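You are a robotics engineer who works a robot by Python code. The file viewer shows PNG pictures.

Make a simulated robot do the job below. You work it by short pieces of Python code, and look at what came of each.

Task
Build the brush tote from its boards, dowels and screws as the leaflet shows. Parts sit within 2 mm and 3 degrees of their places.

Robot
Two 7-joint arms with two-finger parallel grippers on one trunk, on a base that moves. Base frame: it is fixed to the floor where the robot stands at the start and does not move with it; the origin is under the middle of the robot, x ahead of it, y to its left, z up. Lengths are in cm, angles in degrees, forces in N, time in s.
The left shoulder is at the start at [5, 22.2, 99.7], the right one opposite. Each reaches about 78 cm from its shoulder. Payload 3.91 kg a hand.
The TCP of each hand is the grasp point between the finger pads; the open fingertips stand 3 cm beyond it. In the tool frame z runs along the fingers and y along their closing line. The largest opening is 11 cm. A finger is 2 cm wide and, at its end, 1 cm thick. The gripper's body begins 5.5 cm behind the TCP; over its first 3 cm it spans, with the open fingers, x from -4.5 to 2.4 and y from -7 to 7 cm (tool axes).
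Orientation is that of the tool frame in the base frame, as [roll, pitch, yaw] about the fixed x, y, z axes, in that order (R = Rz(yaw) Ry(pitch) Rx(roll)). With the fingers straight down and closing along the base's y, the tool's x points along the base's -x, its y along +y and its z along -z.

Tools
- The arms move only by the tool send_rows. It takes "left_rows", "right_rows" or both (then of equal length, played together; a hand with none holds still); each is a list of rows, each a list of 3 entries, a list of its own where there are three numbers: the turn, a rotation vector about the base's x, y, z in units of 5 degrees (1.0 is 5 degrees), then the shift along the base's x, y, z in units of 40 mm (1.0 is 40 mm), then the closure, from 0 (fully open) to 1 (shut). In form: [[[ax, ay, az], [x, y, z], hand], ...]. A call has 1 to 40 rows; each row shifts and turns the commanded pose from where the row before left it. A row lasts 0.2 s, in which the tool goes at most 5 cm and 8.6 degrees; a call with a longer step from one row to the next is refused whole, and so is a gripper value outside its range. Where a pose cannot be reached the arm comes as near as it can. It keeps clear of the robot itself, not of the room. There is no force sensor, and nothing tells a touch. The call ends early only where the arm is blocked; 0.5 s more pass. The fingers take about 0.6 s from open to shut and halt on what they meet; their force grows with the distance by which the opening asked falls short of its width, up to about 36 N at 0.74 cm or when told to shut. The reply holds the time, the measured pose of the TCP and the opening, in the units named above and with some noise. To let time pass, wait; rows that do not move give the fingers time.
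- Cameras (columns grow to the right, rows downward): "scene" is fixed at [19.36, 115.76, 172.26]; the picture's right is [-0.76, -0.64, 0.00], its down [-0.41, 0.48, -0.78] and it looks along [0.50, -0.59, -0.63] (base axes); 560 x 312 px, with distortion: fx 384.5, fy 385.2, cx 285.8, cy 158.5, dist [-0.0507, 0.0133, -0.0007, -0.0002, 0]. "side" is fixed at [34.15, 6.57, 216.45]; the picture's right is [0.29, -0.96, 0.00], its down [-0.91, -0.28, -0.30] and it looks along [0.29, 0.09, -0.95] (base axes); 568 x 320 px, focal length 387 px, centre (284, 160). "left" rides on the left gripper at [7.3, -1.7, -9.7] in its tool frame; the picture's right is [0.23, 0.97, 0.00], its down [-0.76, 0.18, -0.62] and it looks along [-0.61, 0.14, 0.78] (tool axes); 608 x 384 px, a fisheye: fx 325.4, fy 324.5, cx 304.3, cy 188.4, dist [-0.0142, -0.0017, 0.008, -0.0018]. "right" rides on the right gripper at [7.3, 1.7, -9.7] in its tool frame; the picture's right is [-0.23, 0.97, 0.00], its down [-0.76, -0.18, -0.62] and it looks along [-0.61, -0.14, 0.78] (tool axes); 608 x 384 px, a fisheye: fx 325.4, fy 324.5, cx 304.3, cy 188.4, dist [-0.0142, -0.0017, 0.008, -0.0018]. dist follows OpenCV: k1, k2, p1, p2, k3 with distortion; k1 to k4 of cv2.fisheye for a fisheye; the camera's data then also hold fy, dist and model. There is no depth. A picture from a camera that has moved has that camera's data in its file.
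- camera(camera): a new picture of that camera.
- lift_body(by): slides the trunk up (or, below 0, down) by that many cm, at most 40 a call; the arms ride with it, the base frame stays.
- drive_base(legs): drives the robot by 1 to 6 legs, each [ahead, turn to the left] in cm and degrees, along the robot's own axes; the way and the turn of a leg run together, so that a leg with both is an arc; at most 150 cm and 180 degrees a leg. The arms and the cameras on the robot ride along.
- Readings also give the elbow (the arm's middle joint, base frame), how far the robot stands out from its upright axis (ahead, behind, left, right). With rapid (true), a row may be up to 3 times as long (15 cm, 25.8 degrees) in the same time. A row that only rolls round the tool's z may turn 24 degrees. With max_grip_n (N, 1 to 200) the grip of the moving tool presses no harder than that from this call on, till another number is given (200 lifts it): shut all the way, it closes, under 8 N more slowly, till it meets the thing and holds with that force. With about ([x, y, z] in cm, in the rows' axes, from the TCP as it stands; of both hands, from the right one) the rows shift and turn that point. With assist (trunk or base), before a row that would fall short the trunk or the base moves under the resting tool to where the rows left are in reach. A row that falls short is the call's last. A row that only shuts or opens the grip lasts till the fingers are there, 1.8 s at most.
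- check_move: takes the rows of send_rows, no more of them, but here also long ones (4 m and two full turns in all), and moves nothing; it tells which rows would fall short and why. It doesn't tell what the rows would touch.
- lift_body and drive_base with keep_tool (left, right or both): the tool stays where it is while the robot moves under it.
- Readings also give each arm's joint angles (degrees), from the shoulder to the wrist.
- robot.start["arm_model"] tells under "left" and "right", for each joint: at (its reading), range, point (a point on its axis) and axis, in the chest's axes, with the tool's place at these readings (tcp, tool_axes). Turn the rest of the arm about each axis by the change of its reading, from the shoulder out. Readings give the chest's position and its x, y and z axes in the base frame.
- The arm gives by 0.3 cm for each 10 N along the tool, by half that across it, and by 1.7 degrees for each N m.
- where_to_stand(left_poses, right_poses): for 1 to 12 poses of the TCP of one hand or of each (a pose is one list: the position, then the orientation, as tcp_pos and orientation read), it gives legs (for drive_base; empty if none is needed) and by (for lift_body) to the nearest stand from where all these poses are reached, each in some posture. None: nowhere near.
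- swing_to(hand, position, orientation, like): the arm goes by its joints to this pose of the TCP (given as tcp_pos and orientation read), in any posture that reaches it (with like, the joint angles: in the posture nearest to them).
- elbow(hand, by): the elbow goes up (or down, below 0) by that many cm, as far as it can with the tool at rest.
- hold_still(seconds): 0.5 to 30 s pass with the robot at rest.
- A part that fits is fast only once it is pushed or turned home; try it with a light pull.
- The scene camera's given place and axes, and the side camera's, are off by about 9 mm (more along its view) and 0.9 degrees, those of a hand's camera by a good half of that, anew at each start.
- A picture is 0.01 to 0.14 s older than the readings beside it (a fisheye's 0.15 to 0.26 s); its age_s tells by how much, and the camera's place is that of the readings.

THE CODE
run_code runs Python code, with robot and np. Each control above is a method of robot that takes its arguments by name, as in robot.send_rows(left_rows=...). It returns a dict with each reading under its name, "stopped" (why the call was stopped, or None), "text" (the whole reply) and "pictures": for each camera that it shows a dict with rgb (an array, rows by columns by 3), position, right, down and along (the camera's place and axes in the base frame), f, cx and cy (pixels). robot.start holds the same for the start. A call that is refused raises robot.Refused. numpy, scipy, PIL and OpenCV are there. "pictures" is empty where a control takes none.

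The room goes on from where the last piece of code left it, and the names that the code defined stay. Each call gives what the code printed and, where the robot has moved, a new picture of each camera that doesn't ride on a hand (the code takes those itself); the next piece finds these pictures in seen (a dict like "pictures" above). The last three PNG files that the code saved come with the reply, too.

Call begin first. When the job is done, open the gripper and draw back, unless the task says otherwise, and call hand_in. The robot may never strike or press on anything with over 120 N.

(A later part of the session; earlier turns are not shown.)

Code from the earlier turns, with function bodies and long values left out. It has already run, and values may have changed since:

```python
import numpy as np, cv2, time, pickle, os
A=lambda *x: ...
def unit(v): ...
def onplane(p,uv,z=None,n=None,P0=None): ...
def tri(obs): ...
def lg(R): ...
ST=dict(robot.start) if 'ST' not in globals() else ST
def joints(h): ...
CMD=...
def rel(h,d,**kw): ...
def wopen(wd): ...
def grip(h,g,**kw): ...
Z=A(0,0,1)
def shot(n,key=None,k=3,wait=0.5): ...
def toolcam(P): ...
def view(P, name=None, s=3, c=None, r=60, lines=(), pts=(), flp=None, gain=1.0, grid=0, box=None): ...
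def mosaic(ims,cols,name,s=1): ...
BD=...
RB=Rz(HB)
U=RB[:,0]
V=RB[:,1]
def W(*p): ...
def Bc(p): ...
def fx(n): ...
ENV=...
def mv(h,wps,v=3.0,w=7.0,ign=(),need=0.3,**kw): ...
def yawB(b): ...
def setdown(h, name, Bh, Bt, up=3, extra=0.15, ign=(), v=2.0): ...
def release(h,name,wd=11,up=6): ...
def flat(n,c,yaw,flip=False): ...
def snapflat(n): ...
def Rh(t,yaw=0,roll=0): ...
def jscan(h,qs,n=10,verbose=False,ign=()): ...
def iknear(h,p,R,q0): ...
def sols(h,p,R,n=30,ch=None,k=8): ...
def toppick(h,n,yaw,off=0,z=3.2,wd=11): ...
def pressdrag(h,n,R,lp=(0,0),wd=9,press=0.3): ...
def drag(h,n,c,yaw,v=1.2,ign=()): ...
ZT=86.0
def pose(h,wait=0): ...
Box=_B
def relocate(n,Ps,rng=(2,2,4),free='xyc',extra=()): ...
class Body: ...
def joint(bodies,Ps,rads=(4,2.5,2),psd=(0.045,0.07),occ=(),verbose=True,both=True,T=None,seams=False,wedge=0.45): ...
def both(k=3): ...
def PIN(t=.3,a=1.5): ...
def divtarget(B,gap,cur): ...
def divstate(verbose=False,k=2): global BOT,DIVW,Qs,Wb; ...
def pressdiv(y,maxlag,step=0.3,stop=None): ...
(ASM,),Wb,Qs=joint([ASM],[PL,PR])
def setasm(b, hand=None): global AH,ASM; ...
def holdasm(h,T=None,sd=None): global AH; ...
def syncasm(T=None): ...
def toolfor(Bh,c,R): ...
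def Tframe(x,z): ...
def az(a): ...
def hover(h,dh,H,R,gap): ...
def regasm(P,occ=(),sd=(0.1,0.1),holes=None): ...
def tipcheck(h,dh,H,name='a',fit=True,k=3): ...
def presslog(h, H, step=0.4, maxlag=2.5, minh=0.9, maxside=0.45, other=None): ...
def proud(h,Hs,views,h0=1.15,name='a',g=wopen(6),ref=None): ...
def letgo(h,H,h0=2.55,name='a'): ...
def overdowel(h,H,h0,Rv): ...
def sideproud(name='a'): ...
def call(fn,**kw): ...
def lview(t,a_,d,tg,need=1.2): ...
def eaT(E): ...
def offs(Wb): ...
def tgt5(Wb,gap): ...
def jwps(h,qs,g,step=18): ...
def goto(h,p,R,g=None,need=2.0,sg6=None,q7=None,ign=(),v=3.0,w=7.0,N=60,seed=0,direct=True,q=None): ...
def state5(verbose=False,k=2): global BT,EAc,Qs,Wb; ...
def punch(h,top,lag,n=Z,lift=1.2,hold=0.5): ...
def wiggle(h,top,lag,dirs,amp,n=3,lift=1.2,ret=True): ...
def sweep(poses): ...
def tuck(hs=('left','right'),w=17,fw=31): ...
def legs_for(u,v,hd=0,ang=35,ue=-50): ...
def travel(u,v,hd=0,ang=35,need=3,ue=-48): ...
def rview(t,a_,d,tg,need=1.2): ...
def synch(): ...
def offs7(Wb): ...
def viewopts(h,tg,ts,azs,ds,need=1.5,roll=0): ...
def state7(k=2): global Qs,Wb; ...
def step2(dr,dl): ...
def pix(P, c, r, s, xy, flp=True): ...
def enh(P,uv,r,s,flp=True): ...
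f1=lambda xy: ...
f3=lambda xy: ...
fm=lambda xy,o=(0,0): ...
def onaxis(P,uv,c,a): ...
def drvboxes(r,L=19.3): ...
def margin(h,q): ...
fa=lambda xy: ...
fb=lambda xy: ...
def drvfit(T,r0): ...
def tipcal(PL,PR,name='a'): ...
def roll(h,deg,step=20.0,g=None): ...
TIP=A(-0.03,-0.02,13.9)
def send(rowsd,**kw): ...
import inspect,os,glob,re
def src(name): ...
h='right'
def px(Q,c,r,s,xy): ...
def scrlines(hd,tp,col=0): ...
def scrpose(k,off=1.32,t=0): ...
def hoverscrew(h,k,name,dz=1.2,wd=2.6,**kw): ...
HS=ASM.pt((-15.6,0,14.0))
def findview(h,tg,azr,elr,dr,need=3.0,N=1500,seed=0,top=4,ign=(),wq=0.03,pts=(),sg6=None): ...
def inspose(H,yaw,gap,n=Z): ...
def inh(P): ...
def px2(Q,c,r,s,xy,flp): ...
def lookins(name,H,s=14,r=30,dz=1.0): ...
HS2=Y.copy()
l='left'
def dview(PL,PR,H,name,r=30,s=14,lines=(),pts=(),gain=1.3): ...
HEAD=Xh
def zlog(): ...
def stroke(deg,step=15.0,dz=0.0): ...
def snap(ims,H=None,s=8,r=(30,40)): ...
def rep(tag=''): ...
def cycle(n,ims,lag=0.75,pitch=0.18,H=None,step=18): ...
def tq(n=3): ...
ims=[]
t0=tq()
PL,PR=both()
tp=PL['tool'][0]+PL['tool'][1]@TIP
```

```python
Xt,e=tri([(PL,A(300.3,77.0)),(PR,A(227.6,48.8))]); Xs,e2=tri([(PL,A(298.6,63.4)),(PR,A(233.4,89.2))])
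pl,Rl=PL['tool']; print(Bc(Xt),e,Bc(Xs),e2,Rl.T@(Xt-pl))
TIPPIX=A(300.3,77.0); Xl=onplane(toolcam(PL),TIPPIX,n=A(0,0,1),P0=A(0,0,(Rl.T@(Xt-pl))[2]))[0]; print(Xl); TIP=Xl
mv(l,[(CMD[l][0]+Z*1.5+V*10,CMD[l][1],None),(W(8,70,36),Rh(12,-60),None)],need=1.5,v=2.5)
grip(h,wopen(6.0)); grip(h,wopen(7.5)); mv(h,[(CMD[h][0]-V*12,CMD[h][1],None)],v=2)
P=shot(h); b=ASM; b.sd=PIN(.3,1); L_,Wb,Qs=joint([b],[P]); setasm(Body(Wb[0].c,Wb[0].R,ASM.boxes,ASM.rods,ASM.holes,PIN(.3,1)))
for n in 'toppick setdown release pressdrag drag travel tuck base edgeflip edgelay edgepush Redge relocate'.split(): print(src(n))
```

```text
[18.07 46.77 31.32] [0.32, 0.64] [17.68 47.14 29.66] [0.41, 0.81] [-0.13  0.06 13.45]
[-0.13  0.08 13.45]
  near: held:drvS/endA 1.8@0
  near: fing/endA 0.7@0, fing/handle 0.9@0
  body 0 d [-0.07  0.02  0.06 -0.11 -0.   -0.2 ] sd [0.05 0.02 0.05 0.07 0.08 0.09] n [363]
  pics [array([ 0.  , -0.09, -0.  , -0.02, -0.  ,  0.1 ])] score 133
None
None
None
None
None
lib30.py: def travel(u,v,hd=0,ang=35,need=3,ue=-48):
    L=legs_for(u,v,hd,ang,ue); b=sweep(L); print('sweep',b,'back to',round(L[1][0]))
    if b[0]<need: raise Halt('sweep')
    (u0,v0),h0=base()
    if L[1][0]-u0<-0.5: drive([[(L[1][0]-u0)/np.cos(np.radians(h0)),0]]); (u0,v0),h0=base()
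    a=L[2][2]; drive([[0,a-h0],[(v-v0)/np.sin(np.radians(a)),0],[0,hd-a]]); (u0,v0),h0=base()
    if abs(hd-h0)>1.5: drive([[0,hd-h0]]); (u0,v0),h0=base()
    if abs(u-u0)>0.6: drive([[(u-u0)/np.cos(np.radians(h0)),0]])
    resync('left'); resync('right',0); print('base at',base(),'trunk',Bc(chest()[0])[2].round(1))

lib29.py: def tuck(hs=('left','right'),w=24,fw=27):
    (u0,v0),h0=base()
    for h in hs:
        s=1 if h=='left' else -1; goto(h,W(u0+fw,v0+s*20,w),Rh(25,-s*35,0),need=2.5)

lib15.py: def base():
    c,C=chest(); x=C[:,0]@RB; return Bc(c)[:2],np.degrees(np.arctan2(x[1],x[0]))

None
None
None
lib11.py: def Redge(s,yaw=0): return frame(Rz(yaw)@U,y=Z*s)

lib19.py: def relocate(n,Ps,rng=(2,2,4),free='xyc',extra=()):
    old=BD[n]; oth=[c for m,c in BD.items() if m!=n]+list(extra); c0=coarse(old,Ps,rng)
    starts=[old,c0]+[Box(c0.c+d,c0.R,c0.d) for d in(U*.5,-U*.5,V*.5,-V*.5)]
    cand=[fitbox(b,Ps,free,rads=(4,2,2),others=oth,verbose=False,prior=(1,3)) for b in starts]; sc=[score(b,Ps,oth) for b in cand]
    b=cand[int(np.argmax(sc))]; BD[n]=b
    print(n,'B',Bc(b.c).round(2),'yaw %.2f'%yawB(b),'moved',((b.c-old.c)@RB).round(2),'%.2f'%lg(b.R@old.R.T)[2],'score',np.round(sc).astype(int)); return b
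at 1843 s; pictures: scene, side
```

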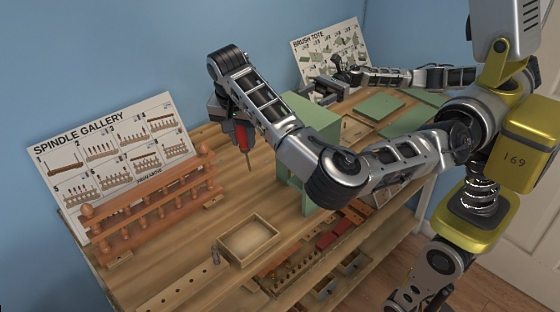

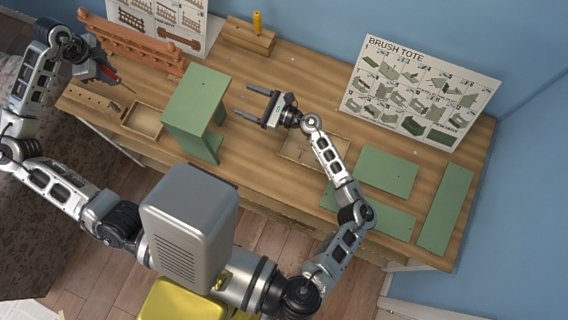

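```python
import linecache
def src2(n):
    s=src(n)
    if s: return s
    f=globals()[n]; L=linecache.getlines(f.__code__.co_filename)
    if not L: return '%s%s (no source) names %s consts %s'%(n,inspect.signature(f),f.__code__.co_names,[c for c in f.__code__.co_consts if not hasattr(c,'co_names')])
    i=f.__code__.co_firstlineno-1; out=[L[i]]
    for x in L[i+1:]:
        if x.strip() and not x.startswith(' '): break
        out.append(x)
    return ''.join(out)
for n in 'toppick setdown release pressdrag drag edgeflip edgelay edgepush measdowel feed pickdowel punch wiggle'.split(): print(src2(n))
```

```text
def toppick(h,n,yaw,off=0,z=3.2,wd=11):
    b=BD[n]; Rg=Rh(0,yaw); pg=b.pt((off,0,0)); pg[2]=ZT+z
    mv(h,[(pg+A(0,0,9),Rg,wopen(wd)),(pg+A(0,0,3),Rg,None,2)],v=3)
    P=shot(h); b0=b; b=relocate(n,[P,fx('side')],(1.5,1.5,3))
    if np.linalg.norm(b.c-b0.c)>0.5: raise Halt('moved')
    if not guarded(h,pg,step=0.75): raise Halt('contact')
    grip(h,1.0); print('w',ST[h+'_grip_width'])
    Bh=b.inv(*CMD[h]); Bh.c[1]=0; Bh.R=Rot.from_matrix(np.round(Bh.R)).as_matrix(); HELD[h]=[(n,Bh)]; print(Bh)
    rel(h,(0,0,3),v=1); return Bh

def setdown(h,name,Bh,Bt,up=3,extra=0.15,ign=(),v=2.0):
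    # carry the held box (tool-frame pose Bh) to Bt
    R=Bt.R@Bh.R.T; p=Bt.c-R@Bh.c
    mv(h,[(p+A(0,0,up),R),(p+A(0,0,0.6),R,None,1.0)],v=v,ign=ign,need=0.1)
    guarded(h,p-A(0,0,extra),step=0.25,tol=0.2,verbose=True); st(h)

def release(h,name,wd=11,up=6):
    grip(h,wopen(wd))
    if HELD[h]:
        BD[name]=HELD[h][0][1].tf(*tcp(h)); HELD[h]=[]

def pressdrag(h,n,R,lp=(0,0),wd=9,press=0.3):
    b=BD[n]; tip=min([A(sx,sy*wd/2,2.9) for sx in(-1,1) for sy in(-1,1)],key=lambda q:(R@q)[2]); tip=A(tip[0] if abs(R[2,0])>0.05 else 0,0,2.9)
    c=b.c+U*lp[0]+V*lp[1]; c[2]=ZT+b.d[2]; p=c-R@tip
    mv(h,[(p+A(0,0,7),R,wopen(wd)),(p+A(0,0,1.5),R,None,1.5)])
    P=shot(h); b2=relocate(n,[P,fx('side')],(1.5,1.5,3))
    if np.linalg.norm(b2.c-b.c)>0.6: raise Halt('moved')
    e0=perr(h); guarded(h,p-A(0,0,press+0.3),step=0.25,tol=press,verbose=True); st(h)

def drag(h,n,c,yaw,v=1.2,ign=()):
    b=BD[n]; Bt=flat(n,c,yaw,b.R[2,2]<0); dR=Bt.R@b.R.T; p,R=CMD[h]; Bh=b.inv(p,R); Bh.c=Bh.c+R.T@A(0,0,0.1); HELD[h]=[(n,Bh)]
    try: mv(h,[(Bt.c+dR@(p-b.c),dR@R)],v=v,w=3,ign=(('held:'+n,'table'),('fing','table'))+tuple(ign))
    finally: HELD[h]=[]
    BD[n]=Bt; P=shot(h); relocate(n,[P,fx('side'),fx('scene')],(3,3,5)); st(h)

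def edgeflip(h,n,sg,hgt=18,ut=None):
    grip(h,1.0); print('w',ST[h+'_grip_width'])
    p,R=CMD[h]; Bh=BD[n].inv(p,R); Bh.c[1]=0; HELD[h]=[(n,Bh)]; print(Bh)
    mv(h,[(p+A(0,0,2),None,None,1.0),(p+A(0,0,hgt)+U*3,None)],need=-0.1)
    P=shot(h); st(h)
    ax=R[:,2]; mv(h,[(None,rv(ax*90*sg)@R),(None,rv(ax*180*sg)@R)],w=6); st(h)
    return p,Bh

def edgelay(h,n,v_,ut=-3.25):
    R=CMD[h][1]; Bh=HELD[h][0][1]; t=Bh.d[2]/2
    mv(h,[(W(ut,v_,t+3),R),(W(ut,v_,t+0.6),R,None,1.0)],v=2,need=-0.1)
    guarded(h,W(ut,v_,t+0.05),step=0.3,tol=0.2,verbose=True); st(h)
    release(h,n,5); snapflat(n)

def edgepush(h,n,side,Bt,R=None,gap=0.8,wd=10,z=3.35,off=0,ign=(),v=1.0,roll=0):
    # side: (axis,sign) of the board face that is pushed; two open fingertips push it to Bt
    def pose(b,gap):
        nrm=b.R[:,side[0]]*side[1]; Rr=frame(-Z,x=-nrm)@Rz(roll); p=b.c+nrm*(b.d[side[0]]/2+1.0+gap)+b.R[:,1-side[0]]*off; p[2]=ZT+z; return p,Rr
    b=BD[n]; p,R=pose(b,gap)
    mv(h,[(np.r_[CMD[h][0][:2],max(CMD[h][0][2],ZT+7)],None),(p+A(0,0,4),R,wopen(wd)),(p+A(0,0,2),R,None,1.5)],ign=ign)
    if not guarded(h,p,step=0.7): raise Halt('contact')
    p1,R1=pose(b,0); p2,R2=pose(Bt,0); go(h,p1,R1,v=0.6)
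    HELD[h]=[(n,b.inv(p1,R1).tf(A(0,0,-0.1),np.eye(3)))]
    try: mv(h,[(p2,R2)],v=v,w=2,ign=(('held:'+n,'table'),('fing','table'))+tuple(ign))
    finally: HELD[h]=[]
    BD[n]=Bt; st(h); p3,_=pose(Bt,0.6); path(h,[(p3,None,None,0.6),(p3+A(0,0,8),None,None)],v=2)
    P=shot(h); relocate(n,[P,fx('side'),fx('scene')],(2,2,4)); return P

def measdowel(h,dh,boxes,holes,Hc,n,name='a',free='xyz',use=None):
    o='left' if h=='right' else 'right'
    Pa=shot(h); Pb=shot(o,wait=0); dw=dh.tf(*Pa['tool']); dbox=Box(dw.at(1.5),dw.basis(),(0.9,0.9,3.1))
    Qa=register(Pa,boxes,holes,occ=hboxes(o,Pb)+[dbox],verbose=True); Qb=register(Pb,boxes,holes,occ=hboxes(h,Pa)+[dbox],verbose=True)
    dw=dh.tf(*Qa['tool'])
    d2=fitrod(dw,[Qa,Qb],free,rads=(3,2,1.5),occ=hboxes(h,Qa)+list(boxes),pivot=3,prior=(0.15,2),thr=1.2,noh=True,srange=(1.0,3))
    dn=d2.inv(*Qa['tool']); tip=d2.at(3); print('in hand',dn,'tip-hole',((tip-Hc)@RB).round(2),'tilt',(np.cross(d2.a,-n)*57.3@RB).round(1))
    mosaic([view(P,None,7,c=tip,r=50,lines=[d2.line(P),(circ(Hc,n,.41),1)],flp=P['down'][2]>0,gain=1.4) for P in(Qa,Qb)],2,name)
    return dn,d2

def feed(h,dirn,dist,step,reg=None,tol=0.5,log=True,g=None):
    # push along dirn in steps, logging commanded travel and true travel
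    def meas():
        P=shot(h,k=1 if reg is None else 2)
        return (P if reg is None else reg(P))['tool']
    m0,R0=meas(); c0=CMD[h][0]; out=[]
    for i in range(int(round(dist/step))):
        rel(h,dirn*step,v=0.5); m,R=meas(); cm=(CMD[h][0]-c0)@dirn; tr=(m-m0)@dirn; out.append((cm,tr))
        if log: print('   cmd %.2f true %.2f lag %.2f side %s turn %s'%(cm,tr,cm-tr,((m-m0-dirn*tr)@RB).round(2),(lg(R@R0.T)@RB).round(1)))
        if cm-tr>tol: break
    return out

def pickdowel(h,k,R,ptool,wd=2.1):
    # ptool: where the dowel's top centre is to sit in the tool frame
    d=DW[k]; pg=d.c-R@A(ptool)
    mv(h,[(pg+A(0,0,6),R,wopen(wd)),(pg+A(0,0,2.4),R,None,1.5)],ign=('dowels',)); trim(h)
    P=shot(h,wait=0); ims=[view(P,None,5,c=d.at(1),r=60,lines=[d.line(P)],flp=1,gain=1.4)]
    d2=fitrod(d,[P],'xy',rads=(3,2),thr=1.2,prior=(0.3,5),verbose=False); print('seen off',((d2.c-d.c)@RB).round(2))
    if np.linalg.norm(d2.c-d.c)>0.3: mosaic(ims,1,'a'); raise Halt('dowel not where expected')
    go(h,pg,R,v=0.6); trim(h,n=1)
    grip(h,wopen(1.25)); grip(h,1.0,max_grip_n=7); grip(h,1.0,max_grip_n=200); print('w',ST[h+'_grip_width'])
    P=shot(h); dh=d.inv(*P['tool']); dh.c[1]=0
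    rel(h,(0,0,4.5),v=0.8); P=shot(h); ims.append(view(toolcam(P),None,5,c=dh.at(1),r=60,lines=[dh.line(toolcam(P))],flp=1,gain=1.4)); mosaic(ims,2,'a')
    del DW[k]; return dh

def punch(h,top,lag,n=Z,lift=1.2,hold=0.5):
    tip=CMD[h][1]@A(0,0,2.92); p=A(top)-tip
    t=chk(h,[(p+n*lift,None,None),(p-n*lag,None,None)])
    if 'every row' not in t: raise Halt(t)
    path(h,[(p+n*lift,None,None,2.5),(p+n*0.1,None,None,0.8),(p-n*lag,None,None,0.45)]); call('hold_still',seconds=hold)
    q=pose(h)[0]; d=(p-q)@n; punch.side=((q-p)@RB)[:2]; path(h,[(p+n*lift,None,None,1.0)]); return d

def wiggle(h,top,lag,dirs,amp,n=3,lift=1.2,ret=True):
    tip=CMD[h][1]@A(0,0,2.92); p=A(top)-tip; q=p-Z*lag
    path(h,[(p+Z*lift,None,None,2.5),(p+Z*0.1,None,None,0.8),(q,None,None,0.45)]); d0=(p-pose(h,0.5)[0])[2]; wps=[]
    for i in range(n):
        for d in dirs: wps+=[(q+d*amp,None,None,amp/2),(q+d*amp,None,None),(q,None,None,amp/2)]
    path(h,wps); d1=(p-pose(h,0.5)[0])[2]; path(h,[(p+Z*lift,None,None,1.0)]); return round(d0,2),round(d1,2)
at 1843 s; pictures: none, as the robot has not moved
```

```python
b=BD['sideA']; print(yawB(b))
goto(h,b.c+Z*14,Rh(0,-90),g=0.0,sg6=1); print(joints(h).round(0))
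Bh=toppick(h,'sideA',yawB(b)-180 if yawB(b)>0 else yawB(b),z=3.3)
print(Bc(CMD[h][0]),joints(h).round(0))
P=shot(h); view(P,'e5',s=2,flp=False)
```

```text
-90.20674579653802
[ 90.  75. -99. 112. -93.  81. -53.]
sideA B [  8.09 -12.18   0.6 ] yaw -90.06 moved [0.02 0.07 0.  ] 0.14 score [105 105 105 105 105 105]
w 8.95
Box(c=[0.07 0.   2.7 ], rv=[  0.   0. 180.], d=[31.   9.   1.2])
[  8.07 -12.25   6.3 ] [  84.   72. -108.  107.  -99.   68.  -52.]
at 1853 s; pictures: scene, side, e5.png
```

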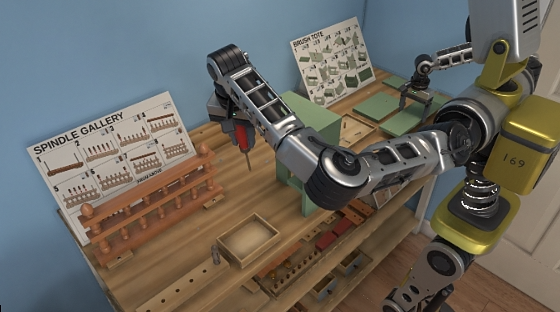

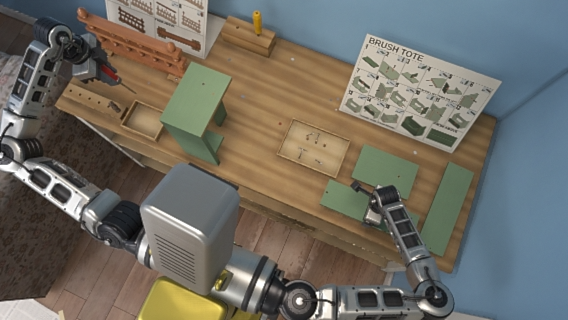

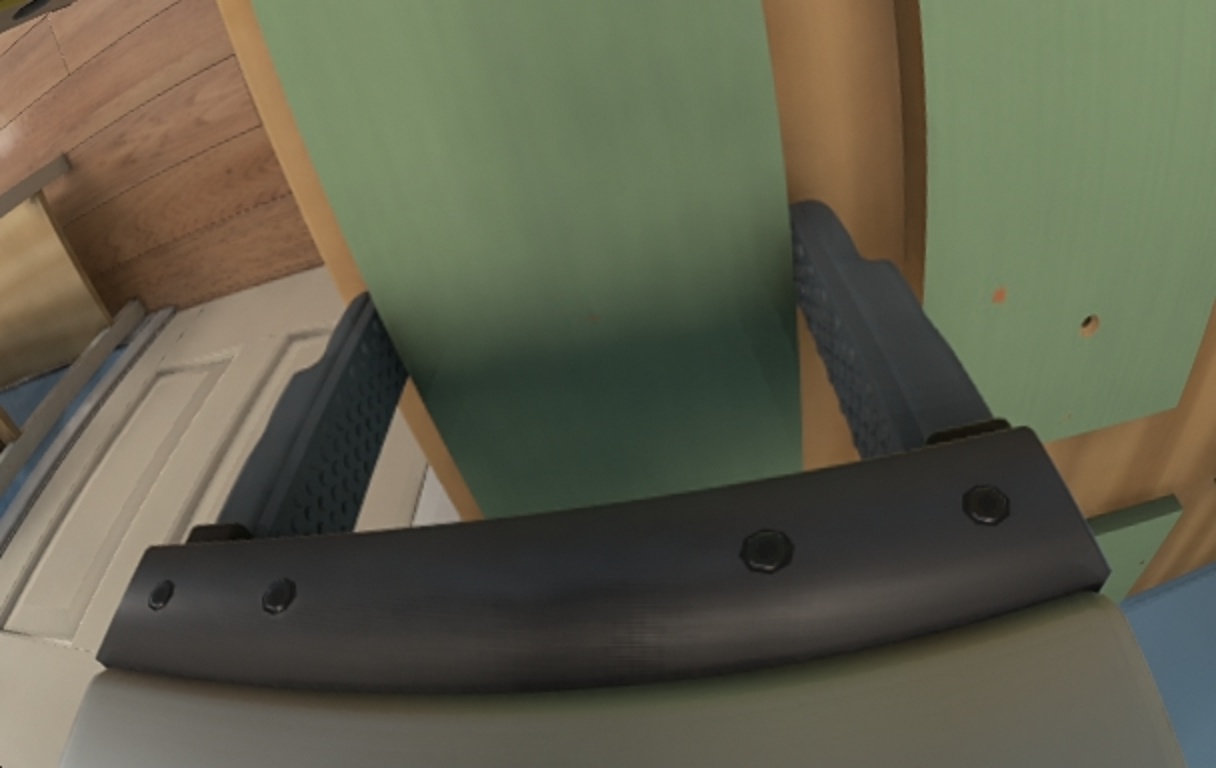

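```python
print(src2('flat'),src2('snapflat'))
Bt=Box(W(6.8,15,0.6),BD['sideA'].R,BD['sideA'].d)
setdown(h,'sideA',Bh,Bt,up=3,extra=0.1,v=2.5)
release(h,'sideA',wd=10); snapflat('sideA'); rel(h,Z*8,v=2); print(Bc(BD['sideA'].c))
```

```text
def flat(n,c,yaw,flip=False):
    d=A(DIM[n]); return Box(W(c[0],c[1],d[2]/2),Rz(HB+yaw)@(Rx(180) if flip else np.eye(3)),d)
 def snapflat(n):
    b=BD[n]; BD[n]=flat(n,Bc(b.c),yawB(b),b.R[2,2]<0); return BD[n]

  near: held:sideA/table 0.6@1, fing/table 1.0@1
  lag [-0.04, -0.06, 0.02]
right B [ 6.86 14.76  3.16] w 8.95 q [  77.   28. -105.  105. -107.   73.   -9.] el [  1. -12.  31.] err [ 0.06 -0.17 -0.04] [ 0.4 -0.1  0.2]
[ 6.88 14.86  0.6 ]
at 1860 s; pictures: scene, side
```

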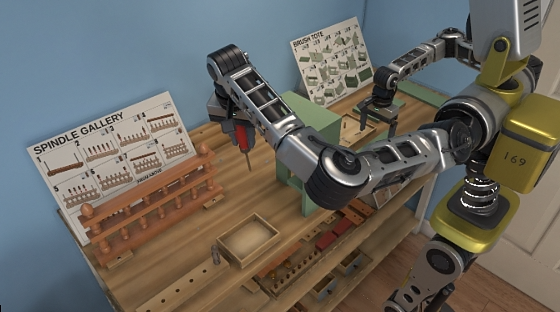

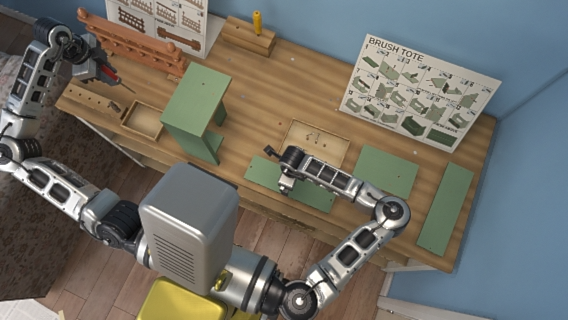

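```python
b=BD['endB']; print(yawB(b),Bc(b.c))
Rg=Rh(0,0); goto(h,W(22,-12.9,14),Rg,g=wopen(9),sg6=1); print(joints(h).round(0))
pressdrag(h,'endB',Rg,lp=(-1.5,0),wd=9,press=0.35)
drag(h,'endB',(8,-12.9),-90)
```

```text
89.99309608549123 [ 23.3  -12.88   0.8 ]
[  88.   51.  -98.   72.  -88.   81. -159.]
  near: fing/endB 1.5@1
endB B [ 23.37 -12.83   0.8 ] yaw 89.88 moved [0.07 0.06 0.  ] -0.12 score [96 90 51 53 96 75]
  contact: step 8/9 lag [-0.12, -0.08, 0.03, -0.04, -0.05, 0.11, 0.34, 0.58]
right B [ 21.73 -13.11   4.61] w 8.95 q [  78.   47.  -99.   66.  -90.   70. -160.] el [ -4. -20.  34.] err [-0.07 -0.23  0.52] [-0.1 -0.   0. ]
  near: held:endB/sideA 1.1@0
endB B [  7.42 -12.77   0.8 ] yaw -89.35 moved [-0.58  0.13  0.  ] 0.65 score [55 50 50 52 54 43]
right B [ 10.07 -12.98   4.49] w 9.0 q [  76.   68. -101.  101. -101.   68.   36.] el [-13. -27.  35.] err [ 0.5  -0.14  0.4 ] [-0.8 -0.7  0.4]
at 1882 s; pictures: scene, side
```

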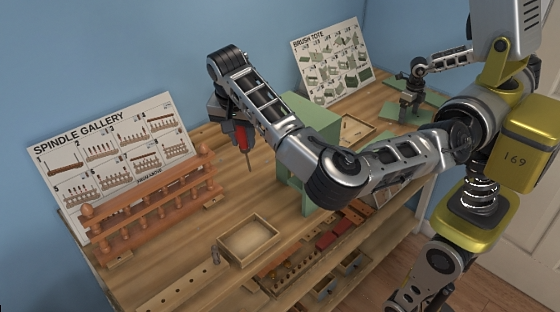

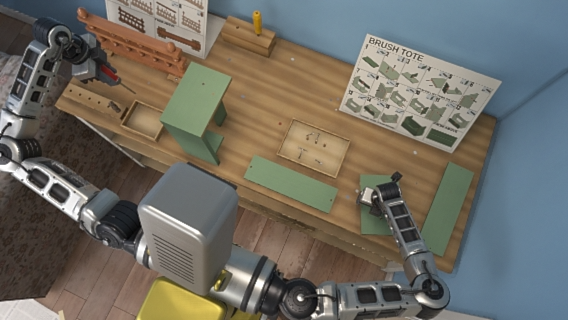

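```python
rel(h,Z*1.0,v=1); rel(h,Z*9,v=2)
P=shot(h); S=fx('side'); S2=fx('scene')
view(P,'e6',s=2,flp=False)
view(S,'e7',s=6,c=W(15,-5,0),r=(130,85),lines=BD['sideA'].lines(S)+BD['sideB'].lines(S)+ENV['tray'].lines(S),flp=False,grid=20)
```

```text
at 1884 s; pictures: scene, side, e6.png, e7.png
```

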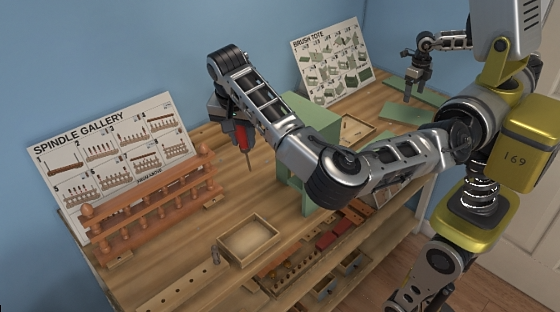

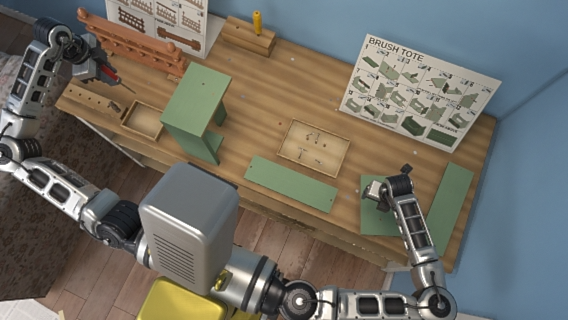

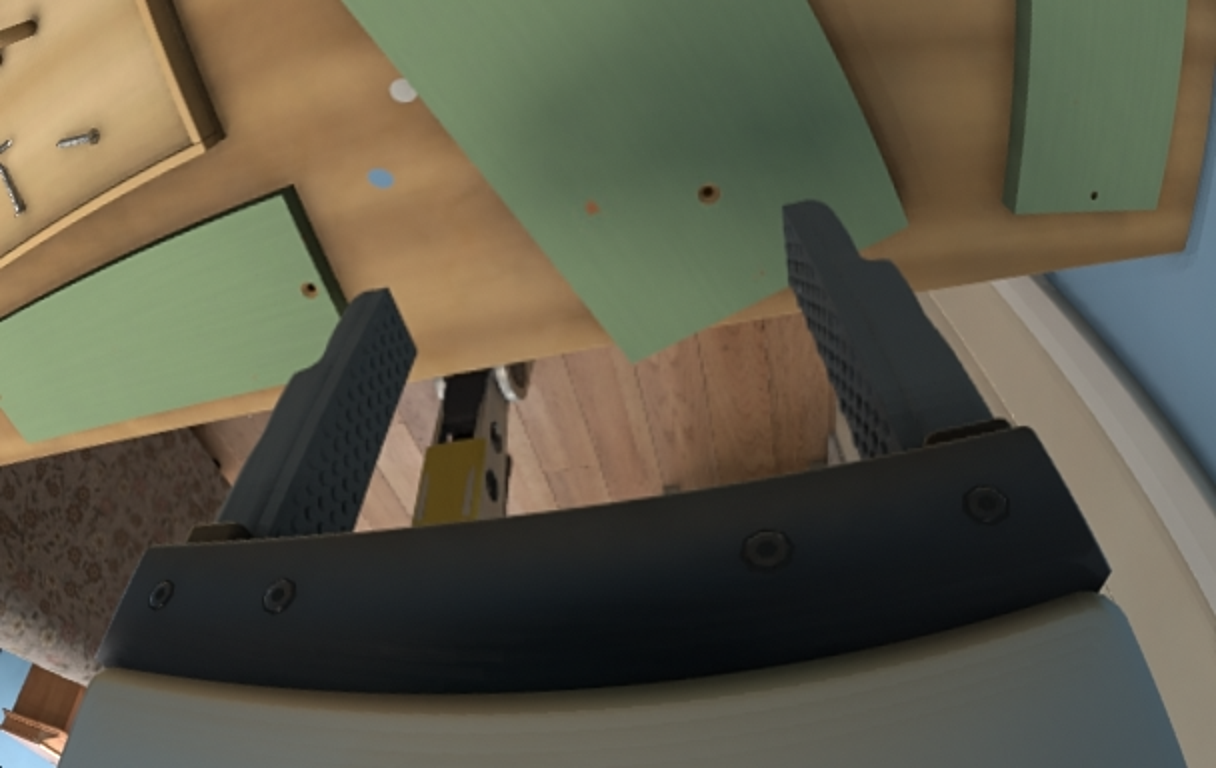

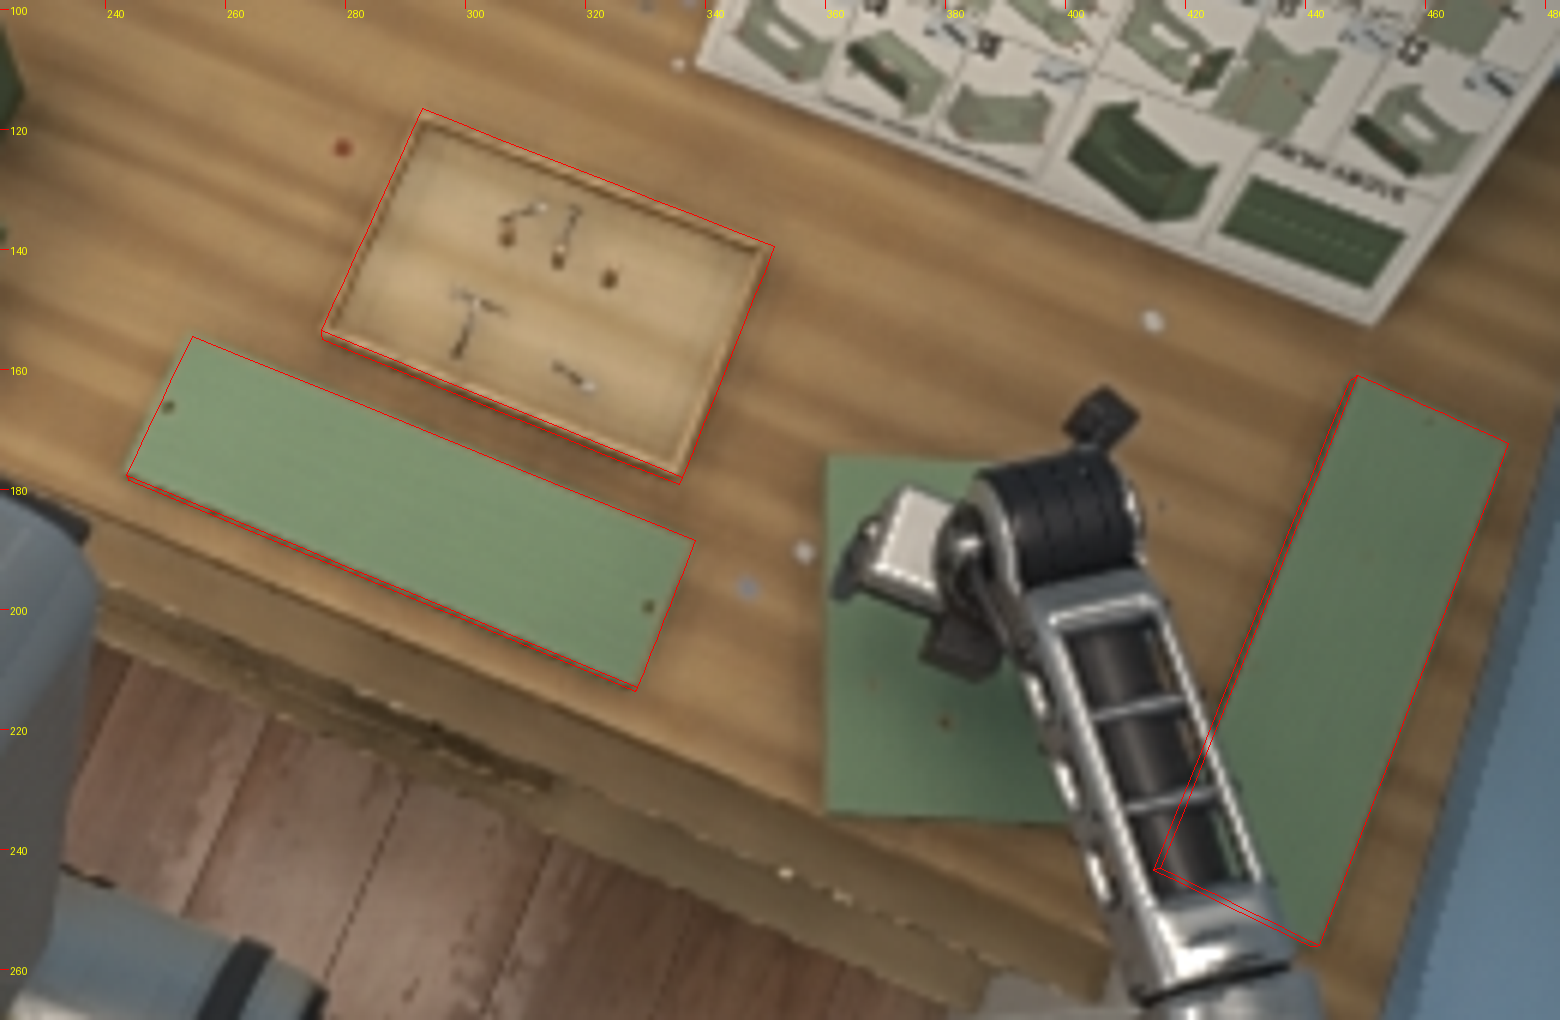

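```python
c1=onplane(S,A(360.3,174.5),z=ZT+1.6)[0]; c2=onplane(S,A(360.0,233.7),z=ZT+1.6)[0]; a=unit(c1-c2); print(Bc(c1),Bc(c2),np.linalg.norm(c1-c2))
yw=np.degrees(np.arctan2(a@V,a@U)); cc=(c1+c2)/2+np.cross(a,Z)*6.5
BD['endB']=flat('endB',Bc(cc),yw); b=relocate('endB',[P,S],(1.5,1.5,3))
X=onplane(P,A(708/2-.5,193/2-.5),z=ZT+1.6)[0]; print('hole in board frame',b.loc(X))
view(P,'e8',s=2,flp=False,lines=b.lines(P))
```

```text
[18.78 -5.69  1.6 ] [  0.05 -12.35   1.6 ] 19.875841146383756
endB B [ 11.67 -15.1    0.8 ] yaw 20.25 moved [0.08 0.05 0.  ] 0.67 score [116 115 116 115 116  58]
hole in board frame [-4.75  0.01  0.8 ]
at 1884 s; pictures: e8.png
```

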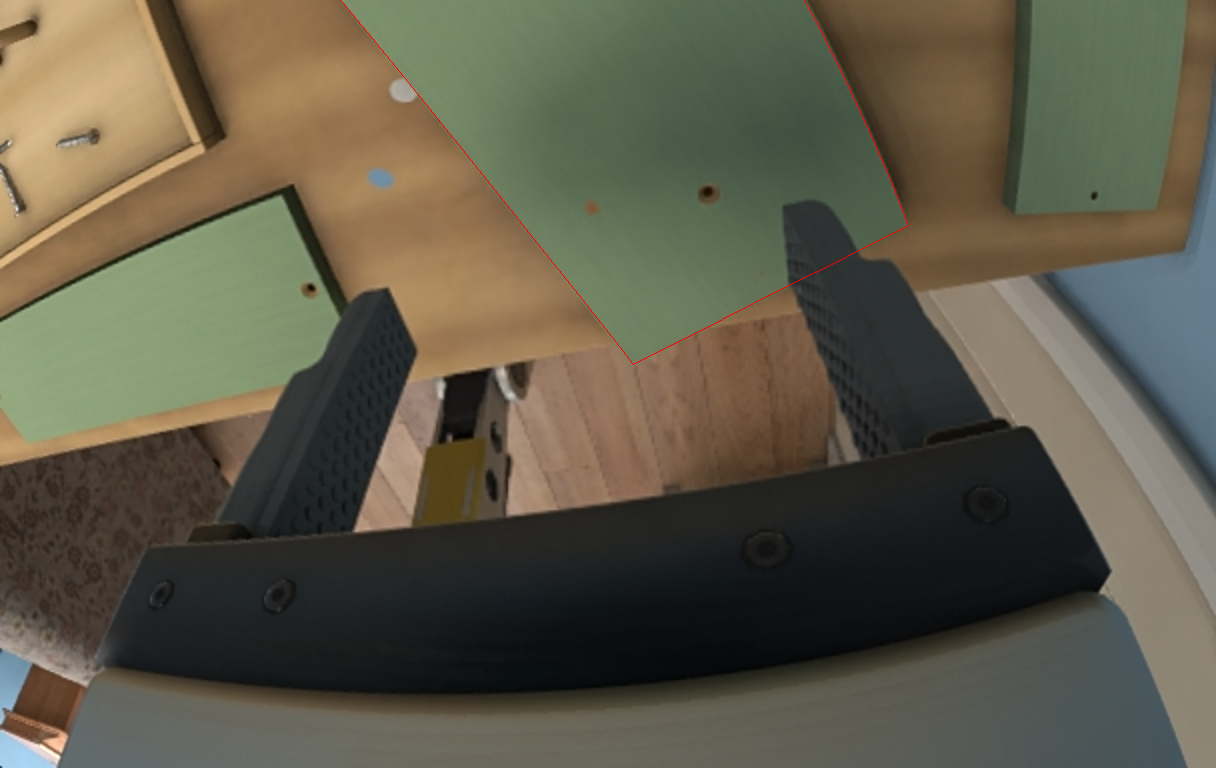

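```python
Rg=Rh(0,20.25,180)
pressdrag(h,'endB',Rg,lp=(1.4,0.5),wd=9,press=0.4)
drag(h,'endB',(4.2,-10.5),-3)
rel(h,Z*1.0,v=1); rel(h,Z*9,v=2); P=shot(h); b=relocate('endB',[P,fx('side')],(2,2,8))
view(P,'e9',s=2,flp=False,lines=b.lines(P))
```

```text
near: fing/endB 1.5@1
endB B [ 11.67 -15.04   0.8 ] yaw 20.03 moved [0.   0.06 0.  ] -0.21 score [64 64 64 63 41 40]
  contact: step 7/9 lag [0.03, 0.05, -0.08, -0.06, -0.02, 0.25, 0.49]
right B [ 13.45 -14.81   4.69] w 8.98 q [  76.   64. -100.   91.  -96.   68.    8.] el [-11. -26.  34.] err [ 0.38 -0.2   0.4 ] [ 0.  -0.1 -0. ]
endB B [  5.62 -10.95   0.8 ] yaw 10.38 moved [ 1.42 -0.45  0.  ] 13.38 score [ 81 130 131 132 118 131]
right B [  5.89 -10.79   4.57] w 8.97 q [  74.   72. -100.  112. -105.   68.   46.] el [-15. -28.  35.] err [ 0.24 -0.14  0.28] [-0.  -0.3  0.1]
endB B [  5.67 -10.98   0.8 ] yaw 10.71 moved [ 0.05 -0.04  0.  ] 0.32 score [132 133 133 133 132 133]
at 1895 s; pictures: scene, side, e9.png
```

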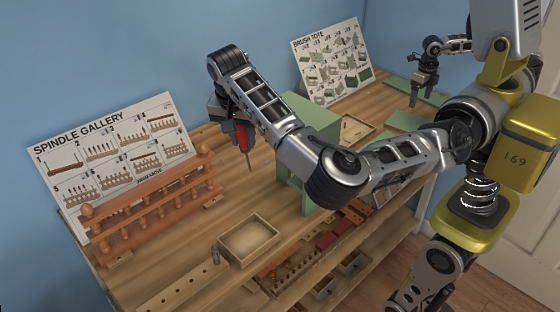

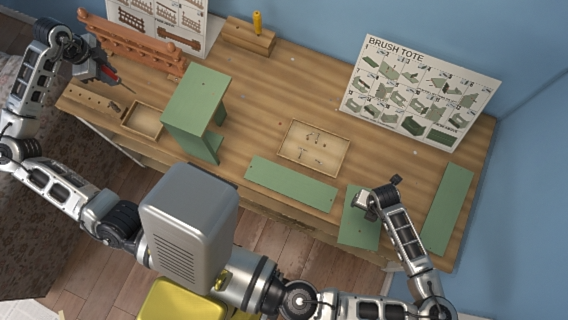

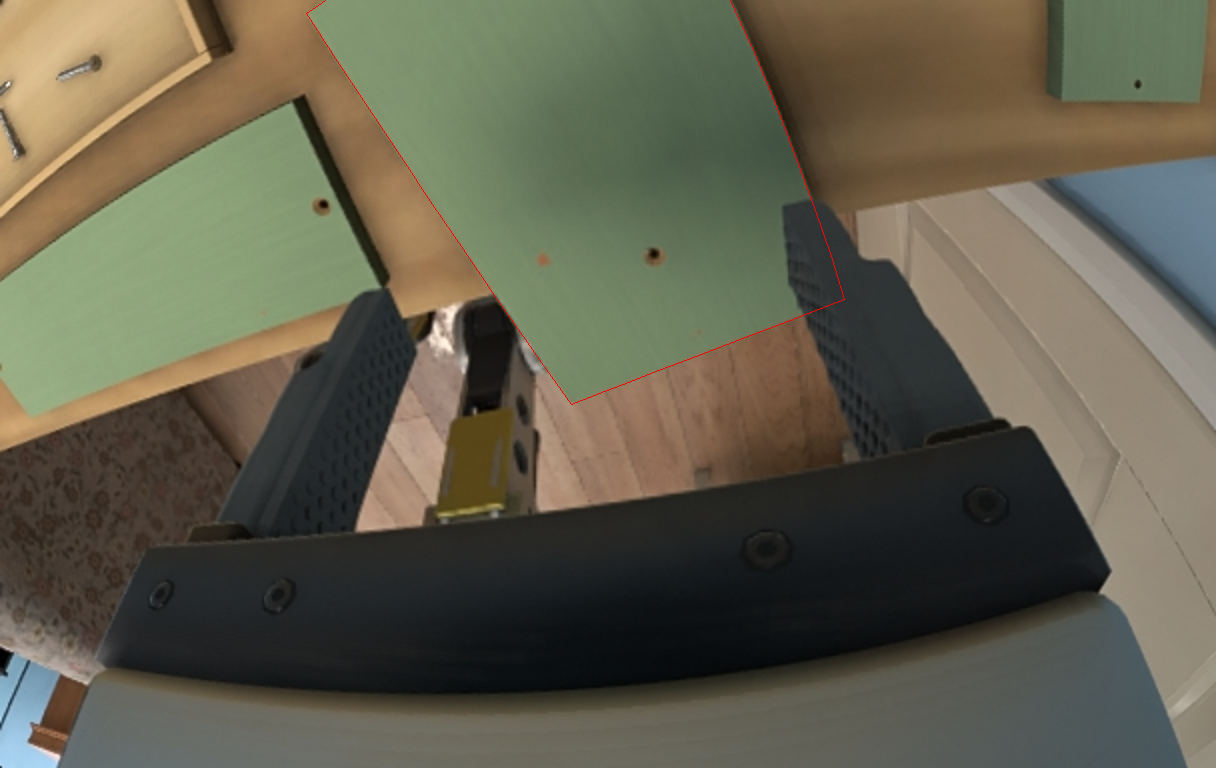

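```python
goto(h,W(-3,2,26),Rh(25,35,0),g=wopen(4),need=2.5,sg6=1); print(joints(h).round(0))
goto(l,W(-7,56,42),Rh(12,-50,0),need=2.5); print(joints(l).round(0))
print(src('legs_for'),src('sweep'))
for ang,ue in((55,-57),(45,-55),(35,-50)):
    L=legs_for(-30.8,42,0,ang,ue); print(ang,ue,np.round(L,1).tolist(),sweep(L))
```

```text
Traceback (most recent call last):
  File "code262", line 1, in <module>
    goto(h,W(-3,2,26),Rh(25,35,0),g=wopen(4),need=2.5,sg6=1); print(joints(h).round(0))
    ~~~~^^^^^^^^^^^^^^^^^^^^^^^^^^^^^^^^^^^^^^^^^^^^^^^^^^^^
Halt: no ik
at 1895 s; pictures: none, as the robot has not moved
```

```python
mv(h,[(W(1,12,22),Rh(0,-100),wopen(4))],need=2.5); print(joints(h).round(0))
mv(l,[(W(0,66,40),Rh(12,-60,0),None),(W(-6,60,40),Rh(5,-60,0),None)],need=2.5); print(joints(l).round(0))
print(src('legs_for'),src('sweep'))
for ang,ue in((55,-57),(45,-55),(35,-50)):
    L=legs_for(-30.8,42,0,ang,ue); print(ang,ue,np.round(L,1).tolist(),sweep(L))
```

```text
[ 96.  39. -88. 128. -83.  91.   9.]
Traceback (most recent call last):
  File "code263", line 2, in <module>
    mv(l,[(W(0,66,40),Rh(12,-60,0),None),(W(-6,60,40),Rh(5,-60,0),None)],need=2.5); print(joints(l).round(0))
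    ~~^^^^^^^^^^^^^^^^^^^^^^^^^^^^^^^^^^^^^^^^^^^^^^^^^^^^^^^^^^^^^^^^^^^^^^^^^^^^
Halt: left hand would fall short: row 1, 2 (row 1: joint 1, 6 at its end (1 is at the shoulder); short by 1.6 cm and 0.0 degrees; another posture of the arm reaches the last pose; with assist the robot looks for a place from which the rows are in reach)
at 1898 s; pictures: scene, side
```

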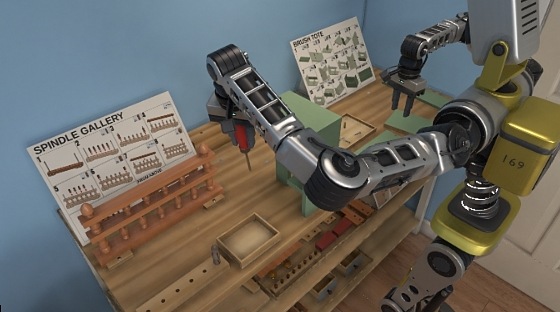

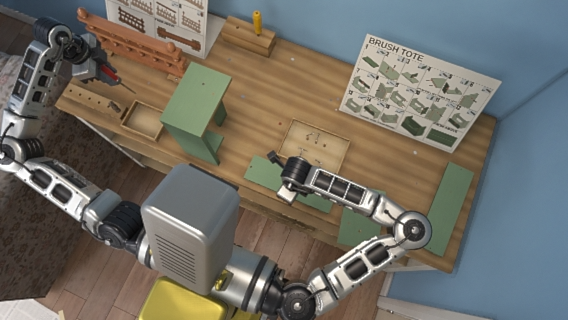

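```python
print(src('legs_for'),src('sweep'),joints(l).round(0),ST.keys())
for ang,ue in((55,-57),(45,-55),(35,-50)):
    L=legs_for(-30.8,42,0,ang,ue); print(ang,ue,[np.round(x,1).tolist() for x in L],sweep(L))
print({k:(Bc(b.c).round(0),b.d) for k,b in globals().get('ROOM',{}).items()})
```

```text
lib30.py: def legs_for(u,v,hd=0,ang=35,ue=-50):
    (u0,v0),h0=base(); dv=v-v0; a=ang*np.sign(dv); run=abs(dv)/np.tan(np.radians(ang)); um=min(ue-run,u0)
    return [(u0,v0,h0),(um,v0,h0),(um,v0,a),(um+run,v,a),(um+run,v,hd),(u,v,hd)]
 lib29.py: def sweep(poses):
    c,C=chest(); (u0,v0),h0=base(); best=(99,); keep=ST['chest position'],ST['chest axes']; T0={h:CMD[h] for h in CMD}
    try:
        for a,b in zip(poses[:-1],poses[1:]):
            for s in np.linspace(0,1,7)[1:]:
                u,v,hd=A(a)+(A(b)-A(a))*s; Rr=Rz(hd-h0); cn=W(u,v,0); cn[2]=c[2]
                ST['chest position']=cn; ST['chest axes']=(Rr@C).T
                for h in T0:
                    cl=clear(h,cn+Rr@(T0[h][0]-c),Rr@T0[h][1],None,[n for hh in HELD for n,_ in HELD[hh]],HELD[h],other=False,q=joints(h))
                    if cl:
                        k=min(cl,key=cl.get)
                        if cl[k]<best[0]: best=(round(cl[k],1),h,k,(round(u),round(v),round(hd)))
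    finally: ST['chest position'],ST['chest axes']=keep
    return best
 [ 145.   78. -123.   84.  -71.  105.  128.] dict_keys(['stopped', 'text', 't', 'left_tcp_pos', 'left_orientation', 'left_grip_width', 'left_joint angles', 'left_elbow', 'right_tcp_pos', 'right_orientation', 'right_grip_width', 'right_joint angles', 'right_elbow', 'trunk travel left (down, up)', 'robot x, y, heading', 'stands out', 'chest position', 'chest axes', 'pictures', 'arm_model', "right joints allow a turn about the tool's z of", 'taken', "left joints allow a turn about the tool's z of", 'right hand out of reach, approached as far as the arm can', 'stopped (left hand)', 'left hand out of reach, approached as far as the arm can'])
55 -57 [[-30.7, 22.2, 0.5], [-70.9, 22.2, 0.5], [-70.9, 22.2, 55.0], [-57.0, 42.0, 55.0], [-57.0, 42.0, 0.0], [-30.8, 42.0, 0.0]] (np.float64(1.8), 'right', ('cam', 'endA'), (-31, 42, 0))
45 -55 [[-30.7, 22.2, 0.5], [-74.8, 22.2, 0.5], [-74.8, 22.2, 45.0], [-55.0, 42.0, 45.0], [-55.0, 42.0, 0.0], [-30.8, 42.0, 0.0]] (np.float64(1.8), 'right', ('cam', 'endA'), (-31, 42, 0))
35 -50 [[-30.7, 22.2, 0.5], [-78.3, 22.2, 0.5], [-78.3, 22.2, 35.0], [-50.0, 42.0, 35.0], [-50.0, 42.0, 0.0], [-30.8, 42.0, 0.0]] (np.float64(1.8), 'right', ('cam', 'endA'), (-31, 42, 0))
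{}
at 1898 s; pictures: none, as the robot has not moved
```

```python
mv(h,[(W(3,3,22),Rh(0,-100),None)],need=2.5)
travel(-30.8,42,ang=55,ue=-57)
print(Bc(CMD[l][0]),Bc(CMD[h][0]),joints(l).round(0),joints(h).round(0))
```

```text
sweep (np.float64(8.0), 'right', ('cam', 'endA'), (-31, 42, 0)) back to -71
base [-13.11, 29.05, -5.4] [44.6, 29.3, 57.2, 52.2]
base [3.23, 47.14, -5.6] [44.6, 29.3, 57.3, 52.2]
base [28.93, 44.81, -6.1] [44.6, 29.3, 57.2, 52.2]
base at (array([-30.89,  41.84]), np.float64(-0.17130163944652096)) trunk 38.3
[ 8.38 89.04 35.8 ] [ 2.83 22.14 21.95] [ 144.   78. -123.   85.  -72.  104.  128.] [ 94.  58. -88. 129. -85.  92.  -8.]
at 1911 s; pictures: scene, side
```

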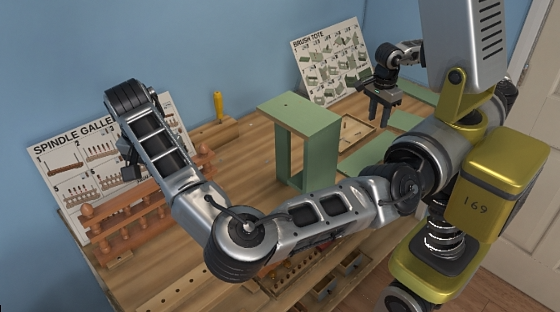

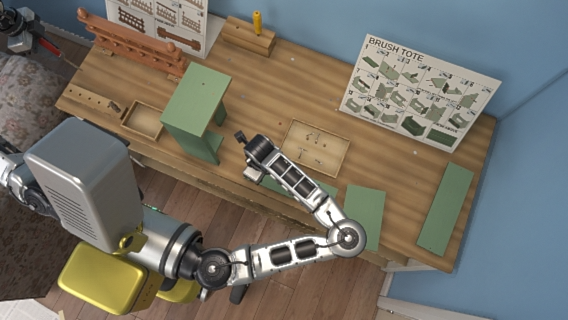

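```python
Rg=np.array([ASM.R[:,0],np.cross(ASM.R[:,1],ASM.R[:,0]),ASM.R[:,1]]).T; pg=ASM.pt((-4,-2.5,0)); print(Bc(pg),(Rg.T@RB).round(2))
L=sols(h,pg-V*11,Rg,k=6); print(); L=sols(h,pg,Rg,k=4); print()
AHt=Body(Rg.T@(ASM.c-pg),Rg.T@ASM.R,ASM.boxes,ASM.rods,ASM.holes,PIN(.15,1),h)
pE,RE=toolfor(AHt,W(20.3,47,15.6),Tframe(Z,-U)); print(Bc(pE)); L=sols(h,pE,RE,k=5)
```

```text
[ 3.67 44.52 18.1 ] [[-0.    0.   -1.  ]
 [-1.   -0.01  0.  ]
 [-0.01  1.    0.  ]]
   32 [ 53.  62. -86. 111.  -3.  42.  58.] [-14.  -6.  29.]
   32 [ 36.  60. -66. 111. -18.  43.  71.] [-16.  -5.  26.]
   32 [ 63.  62. -99. 111.   6.  42.  51.] [-12.  -6.  31.]
   32 [ 57.  62. -92. 111.   1.  41.  55.] [-13.  -6.  30.]
   32 [  1.  19.  -4. 111. 107. -80. -70.] [-24.  10.  10.]
   28 [  1.  13.   1. 111. 102. -87. -68.] [-24.  13.   9.]

   33 [ 62.  45. -97. 111.  12.  25.  46.] [-6.  0. 27.]
   33 [  73.   42. -112.  111.   35.   28.   27.] [-4.  1. 31.]
   33 [ 53.  45. -86. 111.  -7.  24.  62.] [-8.  0. 25.]
   33 [ 32.  40. -61. 111. -45.  32.  93.] [-12.   2.  19.]

[20.3 44.5 11.6]
   43 [  62.   21.  -95.   55.    5.   56. -123.] [-1. 11. 25.]
   42 [  51.   19.  -69.   55.  -24.   58. -109.] [-3. 12. 21.]
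   41 [  49.   18.  -66.   55.  -27.   58. -108.] [-4. 12. 20.]
   39 [  45.   16.  -57.   55.  -37.   60. -103.] [-5. 13. 19.]
   37 [  42.   14.  -48.   55.  -46.   63. -100.] [-5. 14. 18.]
at 1911 s; pictures: none, as the robot has not moved
```

```python
q=iknear(h,pg-V*11,Rg,A(63,62,-99,111,6,42,51)); print(jscan(h,[q]))
goto(h,pg-V*11,Rg,g=wopen(3.6),q=q,need=3); print(joints(h).round(0))
P=shot(h); b=ASM; b.sd=PIN(.3,1); L_,Wb,Qs=joint([b],[P]); view(Qs[0],'f1',s=2,flp=True,lines=Wb[0].lines(Qs[0]))
```

```text
(np.float64(3.0), ('fing', 'bottom'))
[ 60.  63. -95. 112.   3.  42.  54.]
  body 0 d [ 0.01  0.03 -0.05  0.02 -0.01 -0.11] sd [0.05 0.02 0.05 0.09 0.09 0.07] n [304]
  pics [array([-0.  , -0.16,  0.  , -0.03,  0.  ,  0.01])] score 91
at 1918 s; pictures: scene, side, f1.png
```

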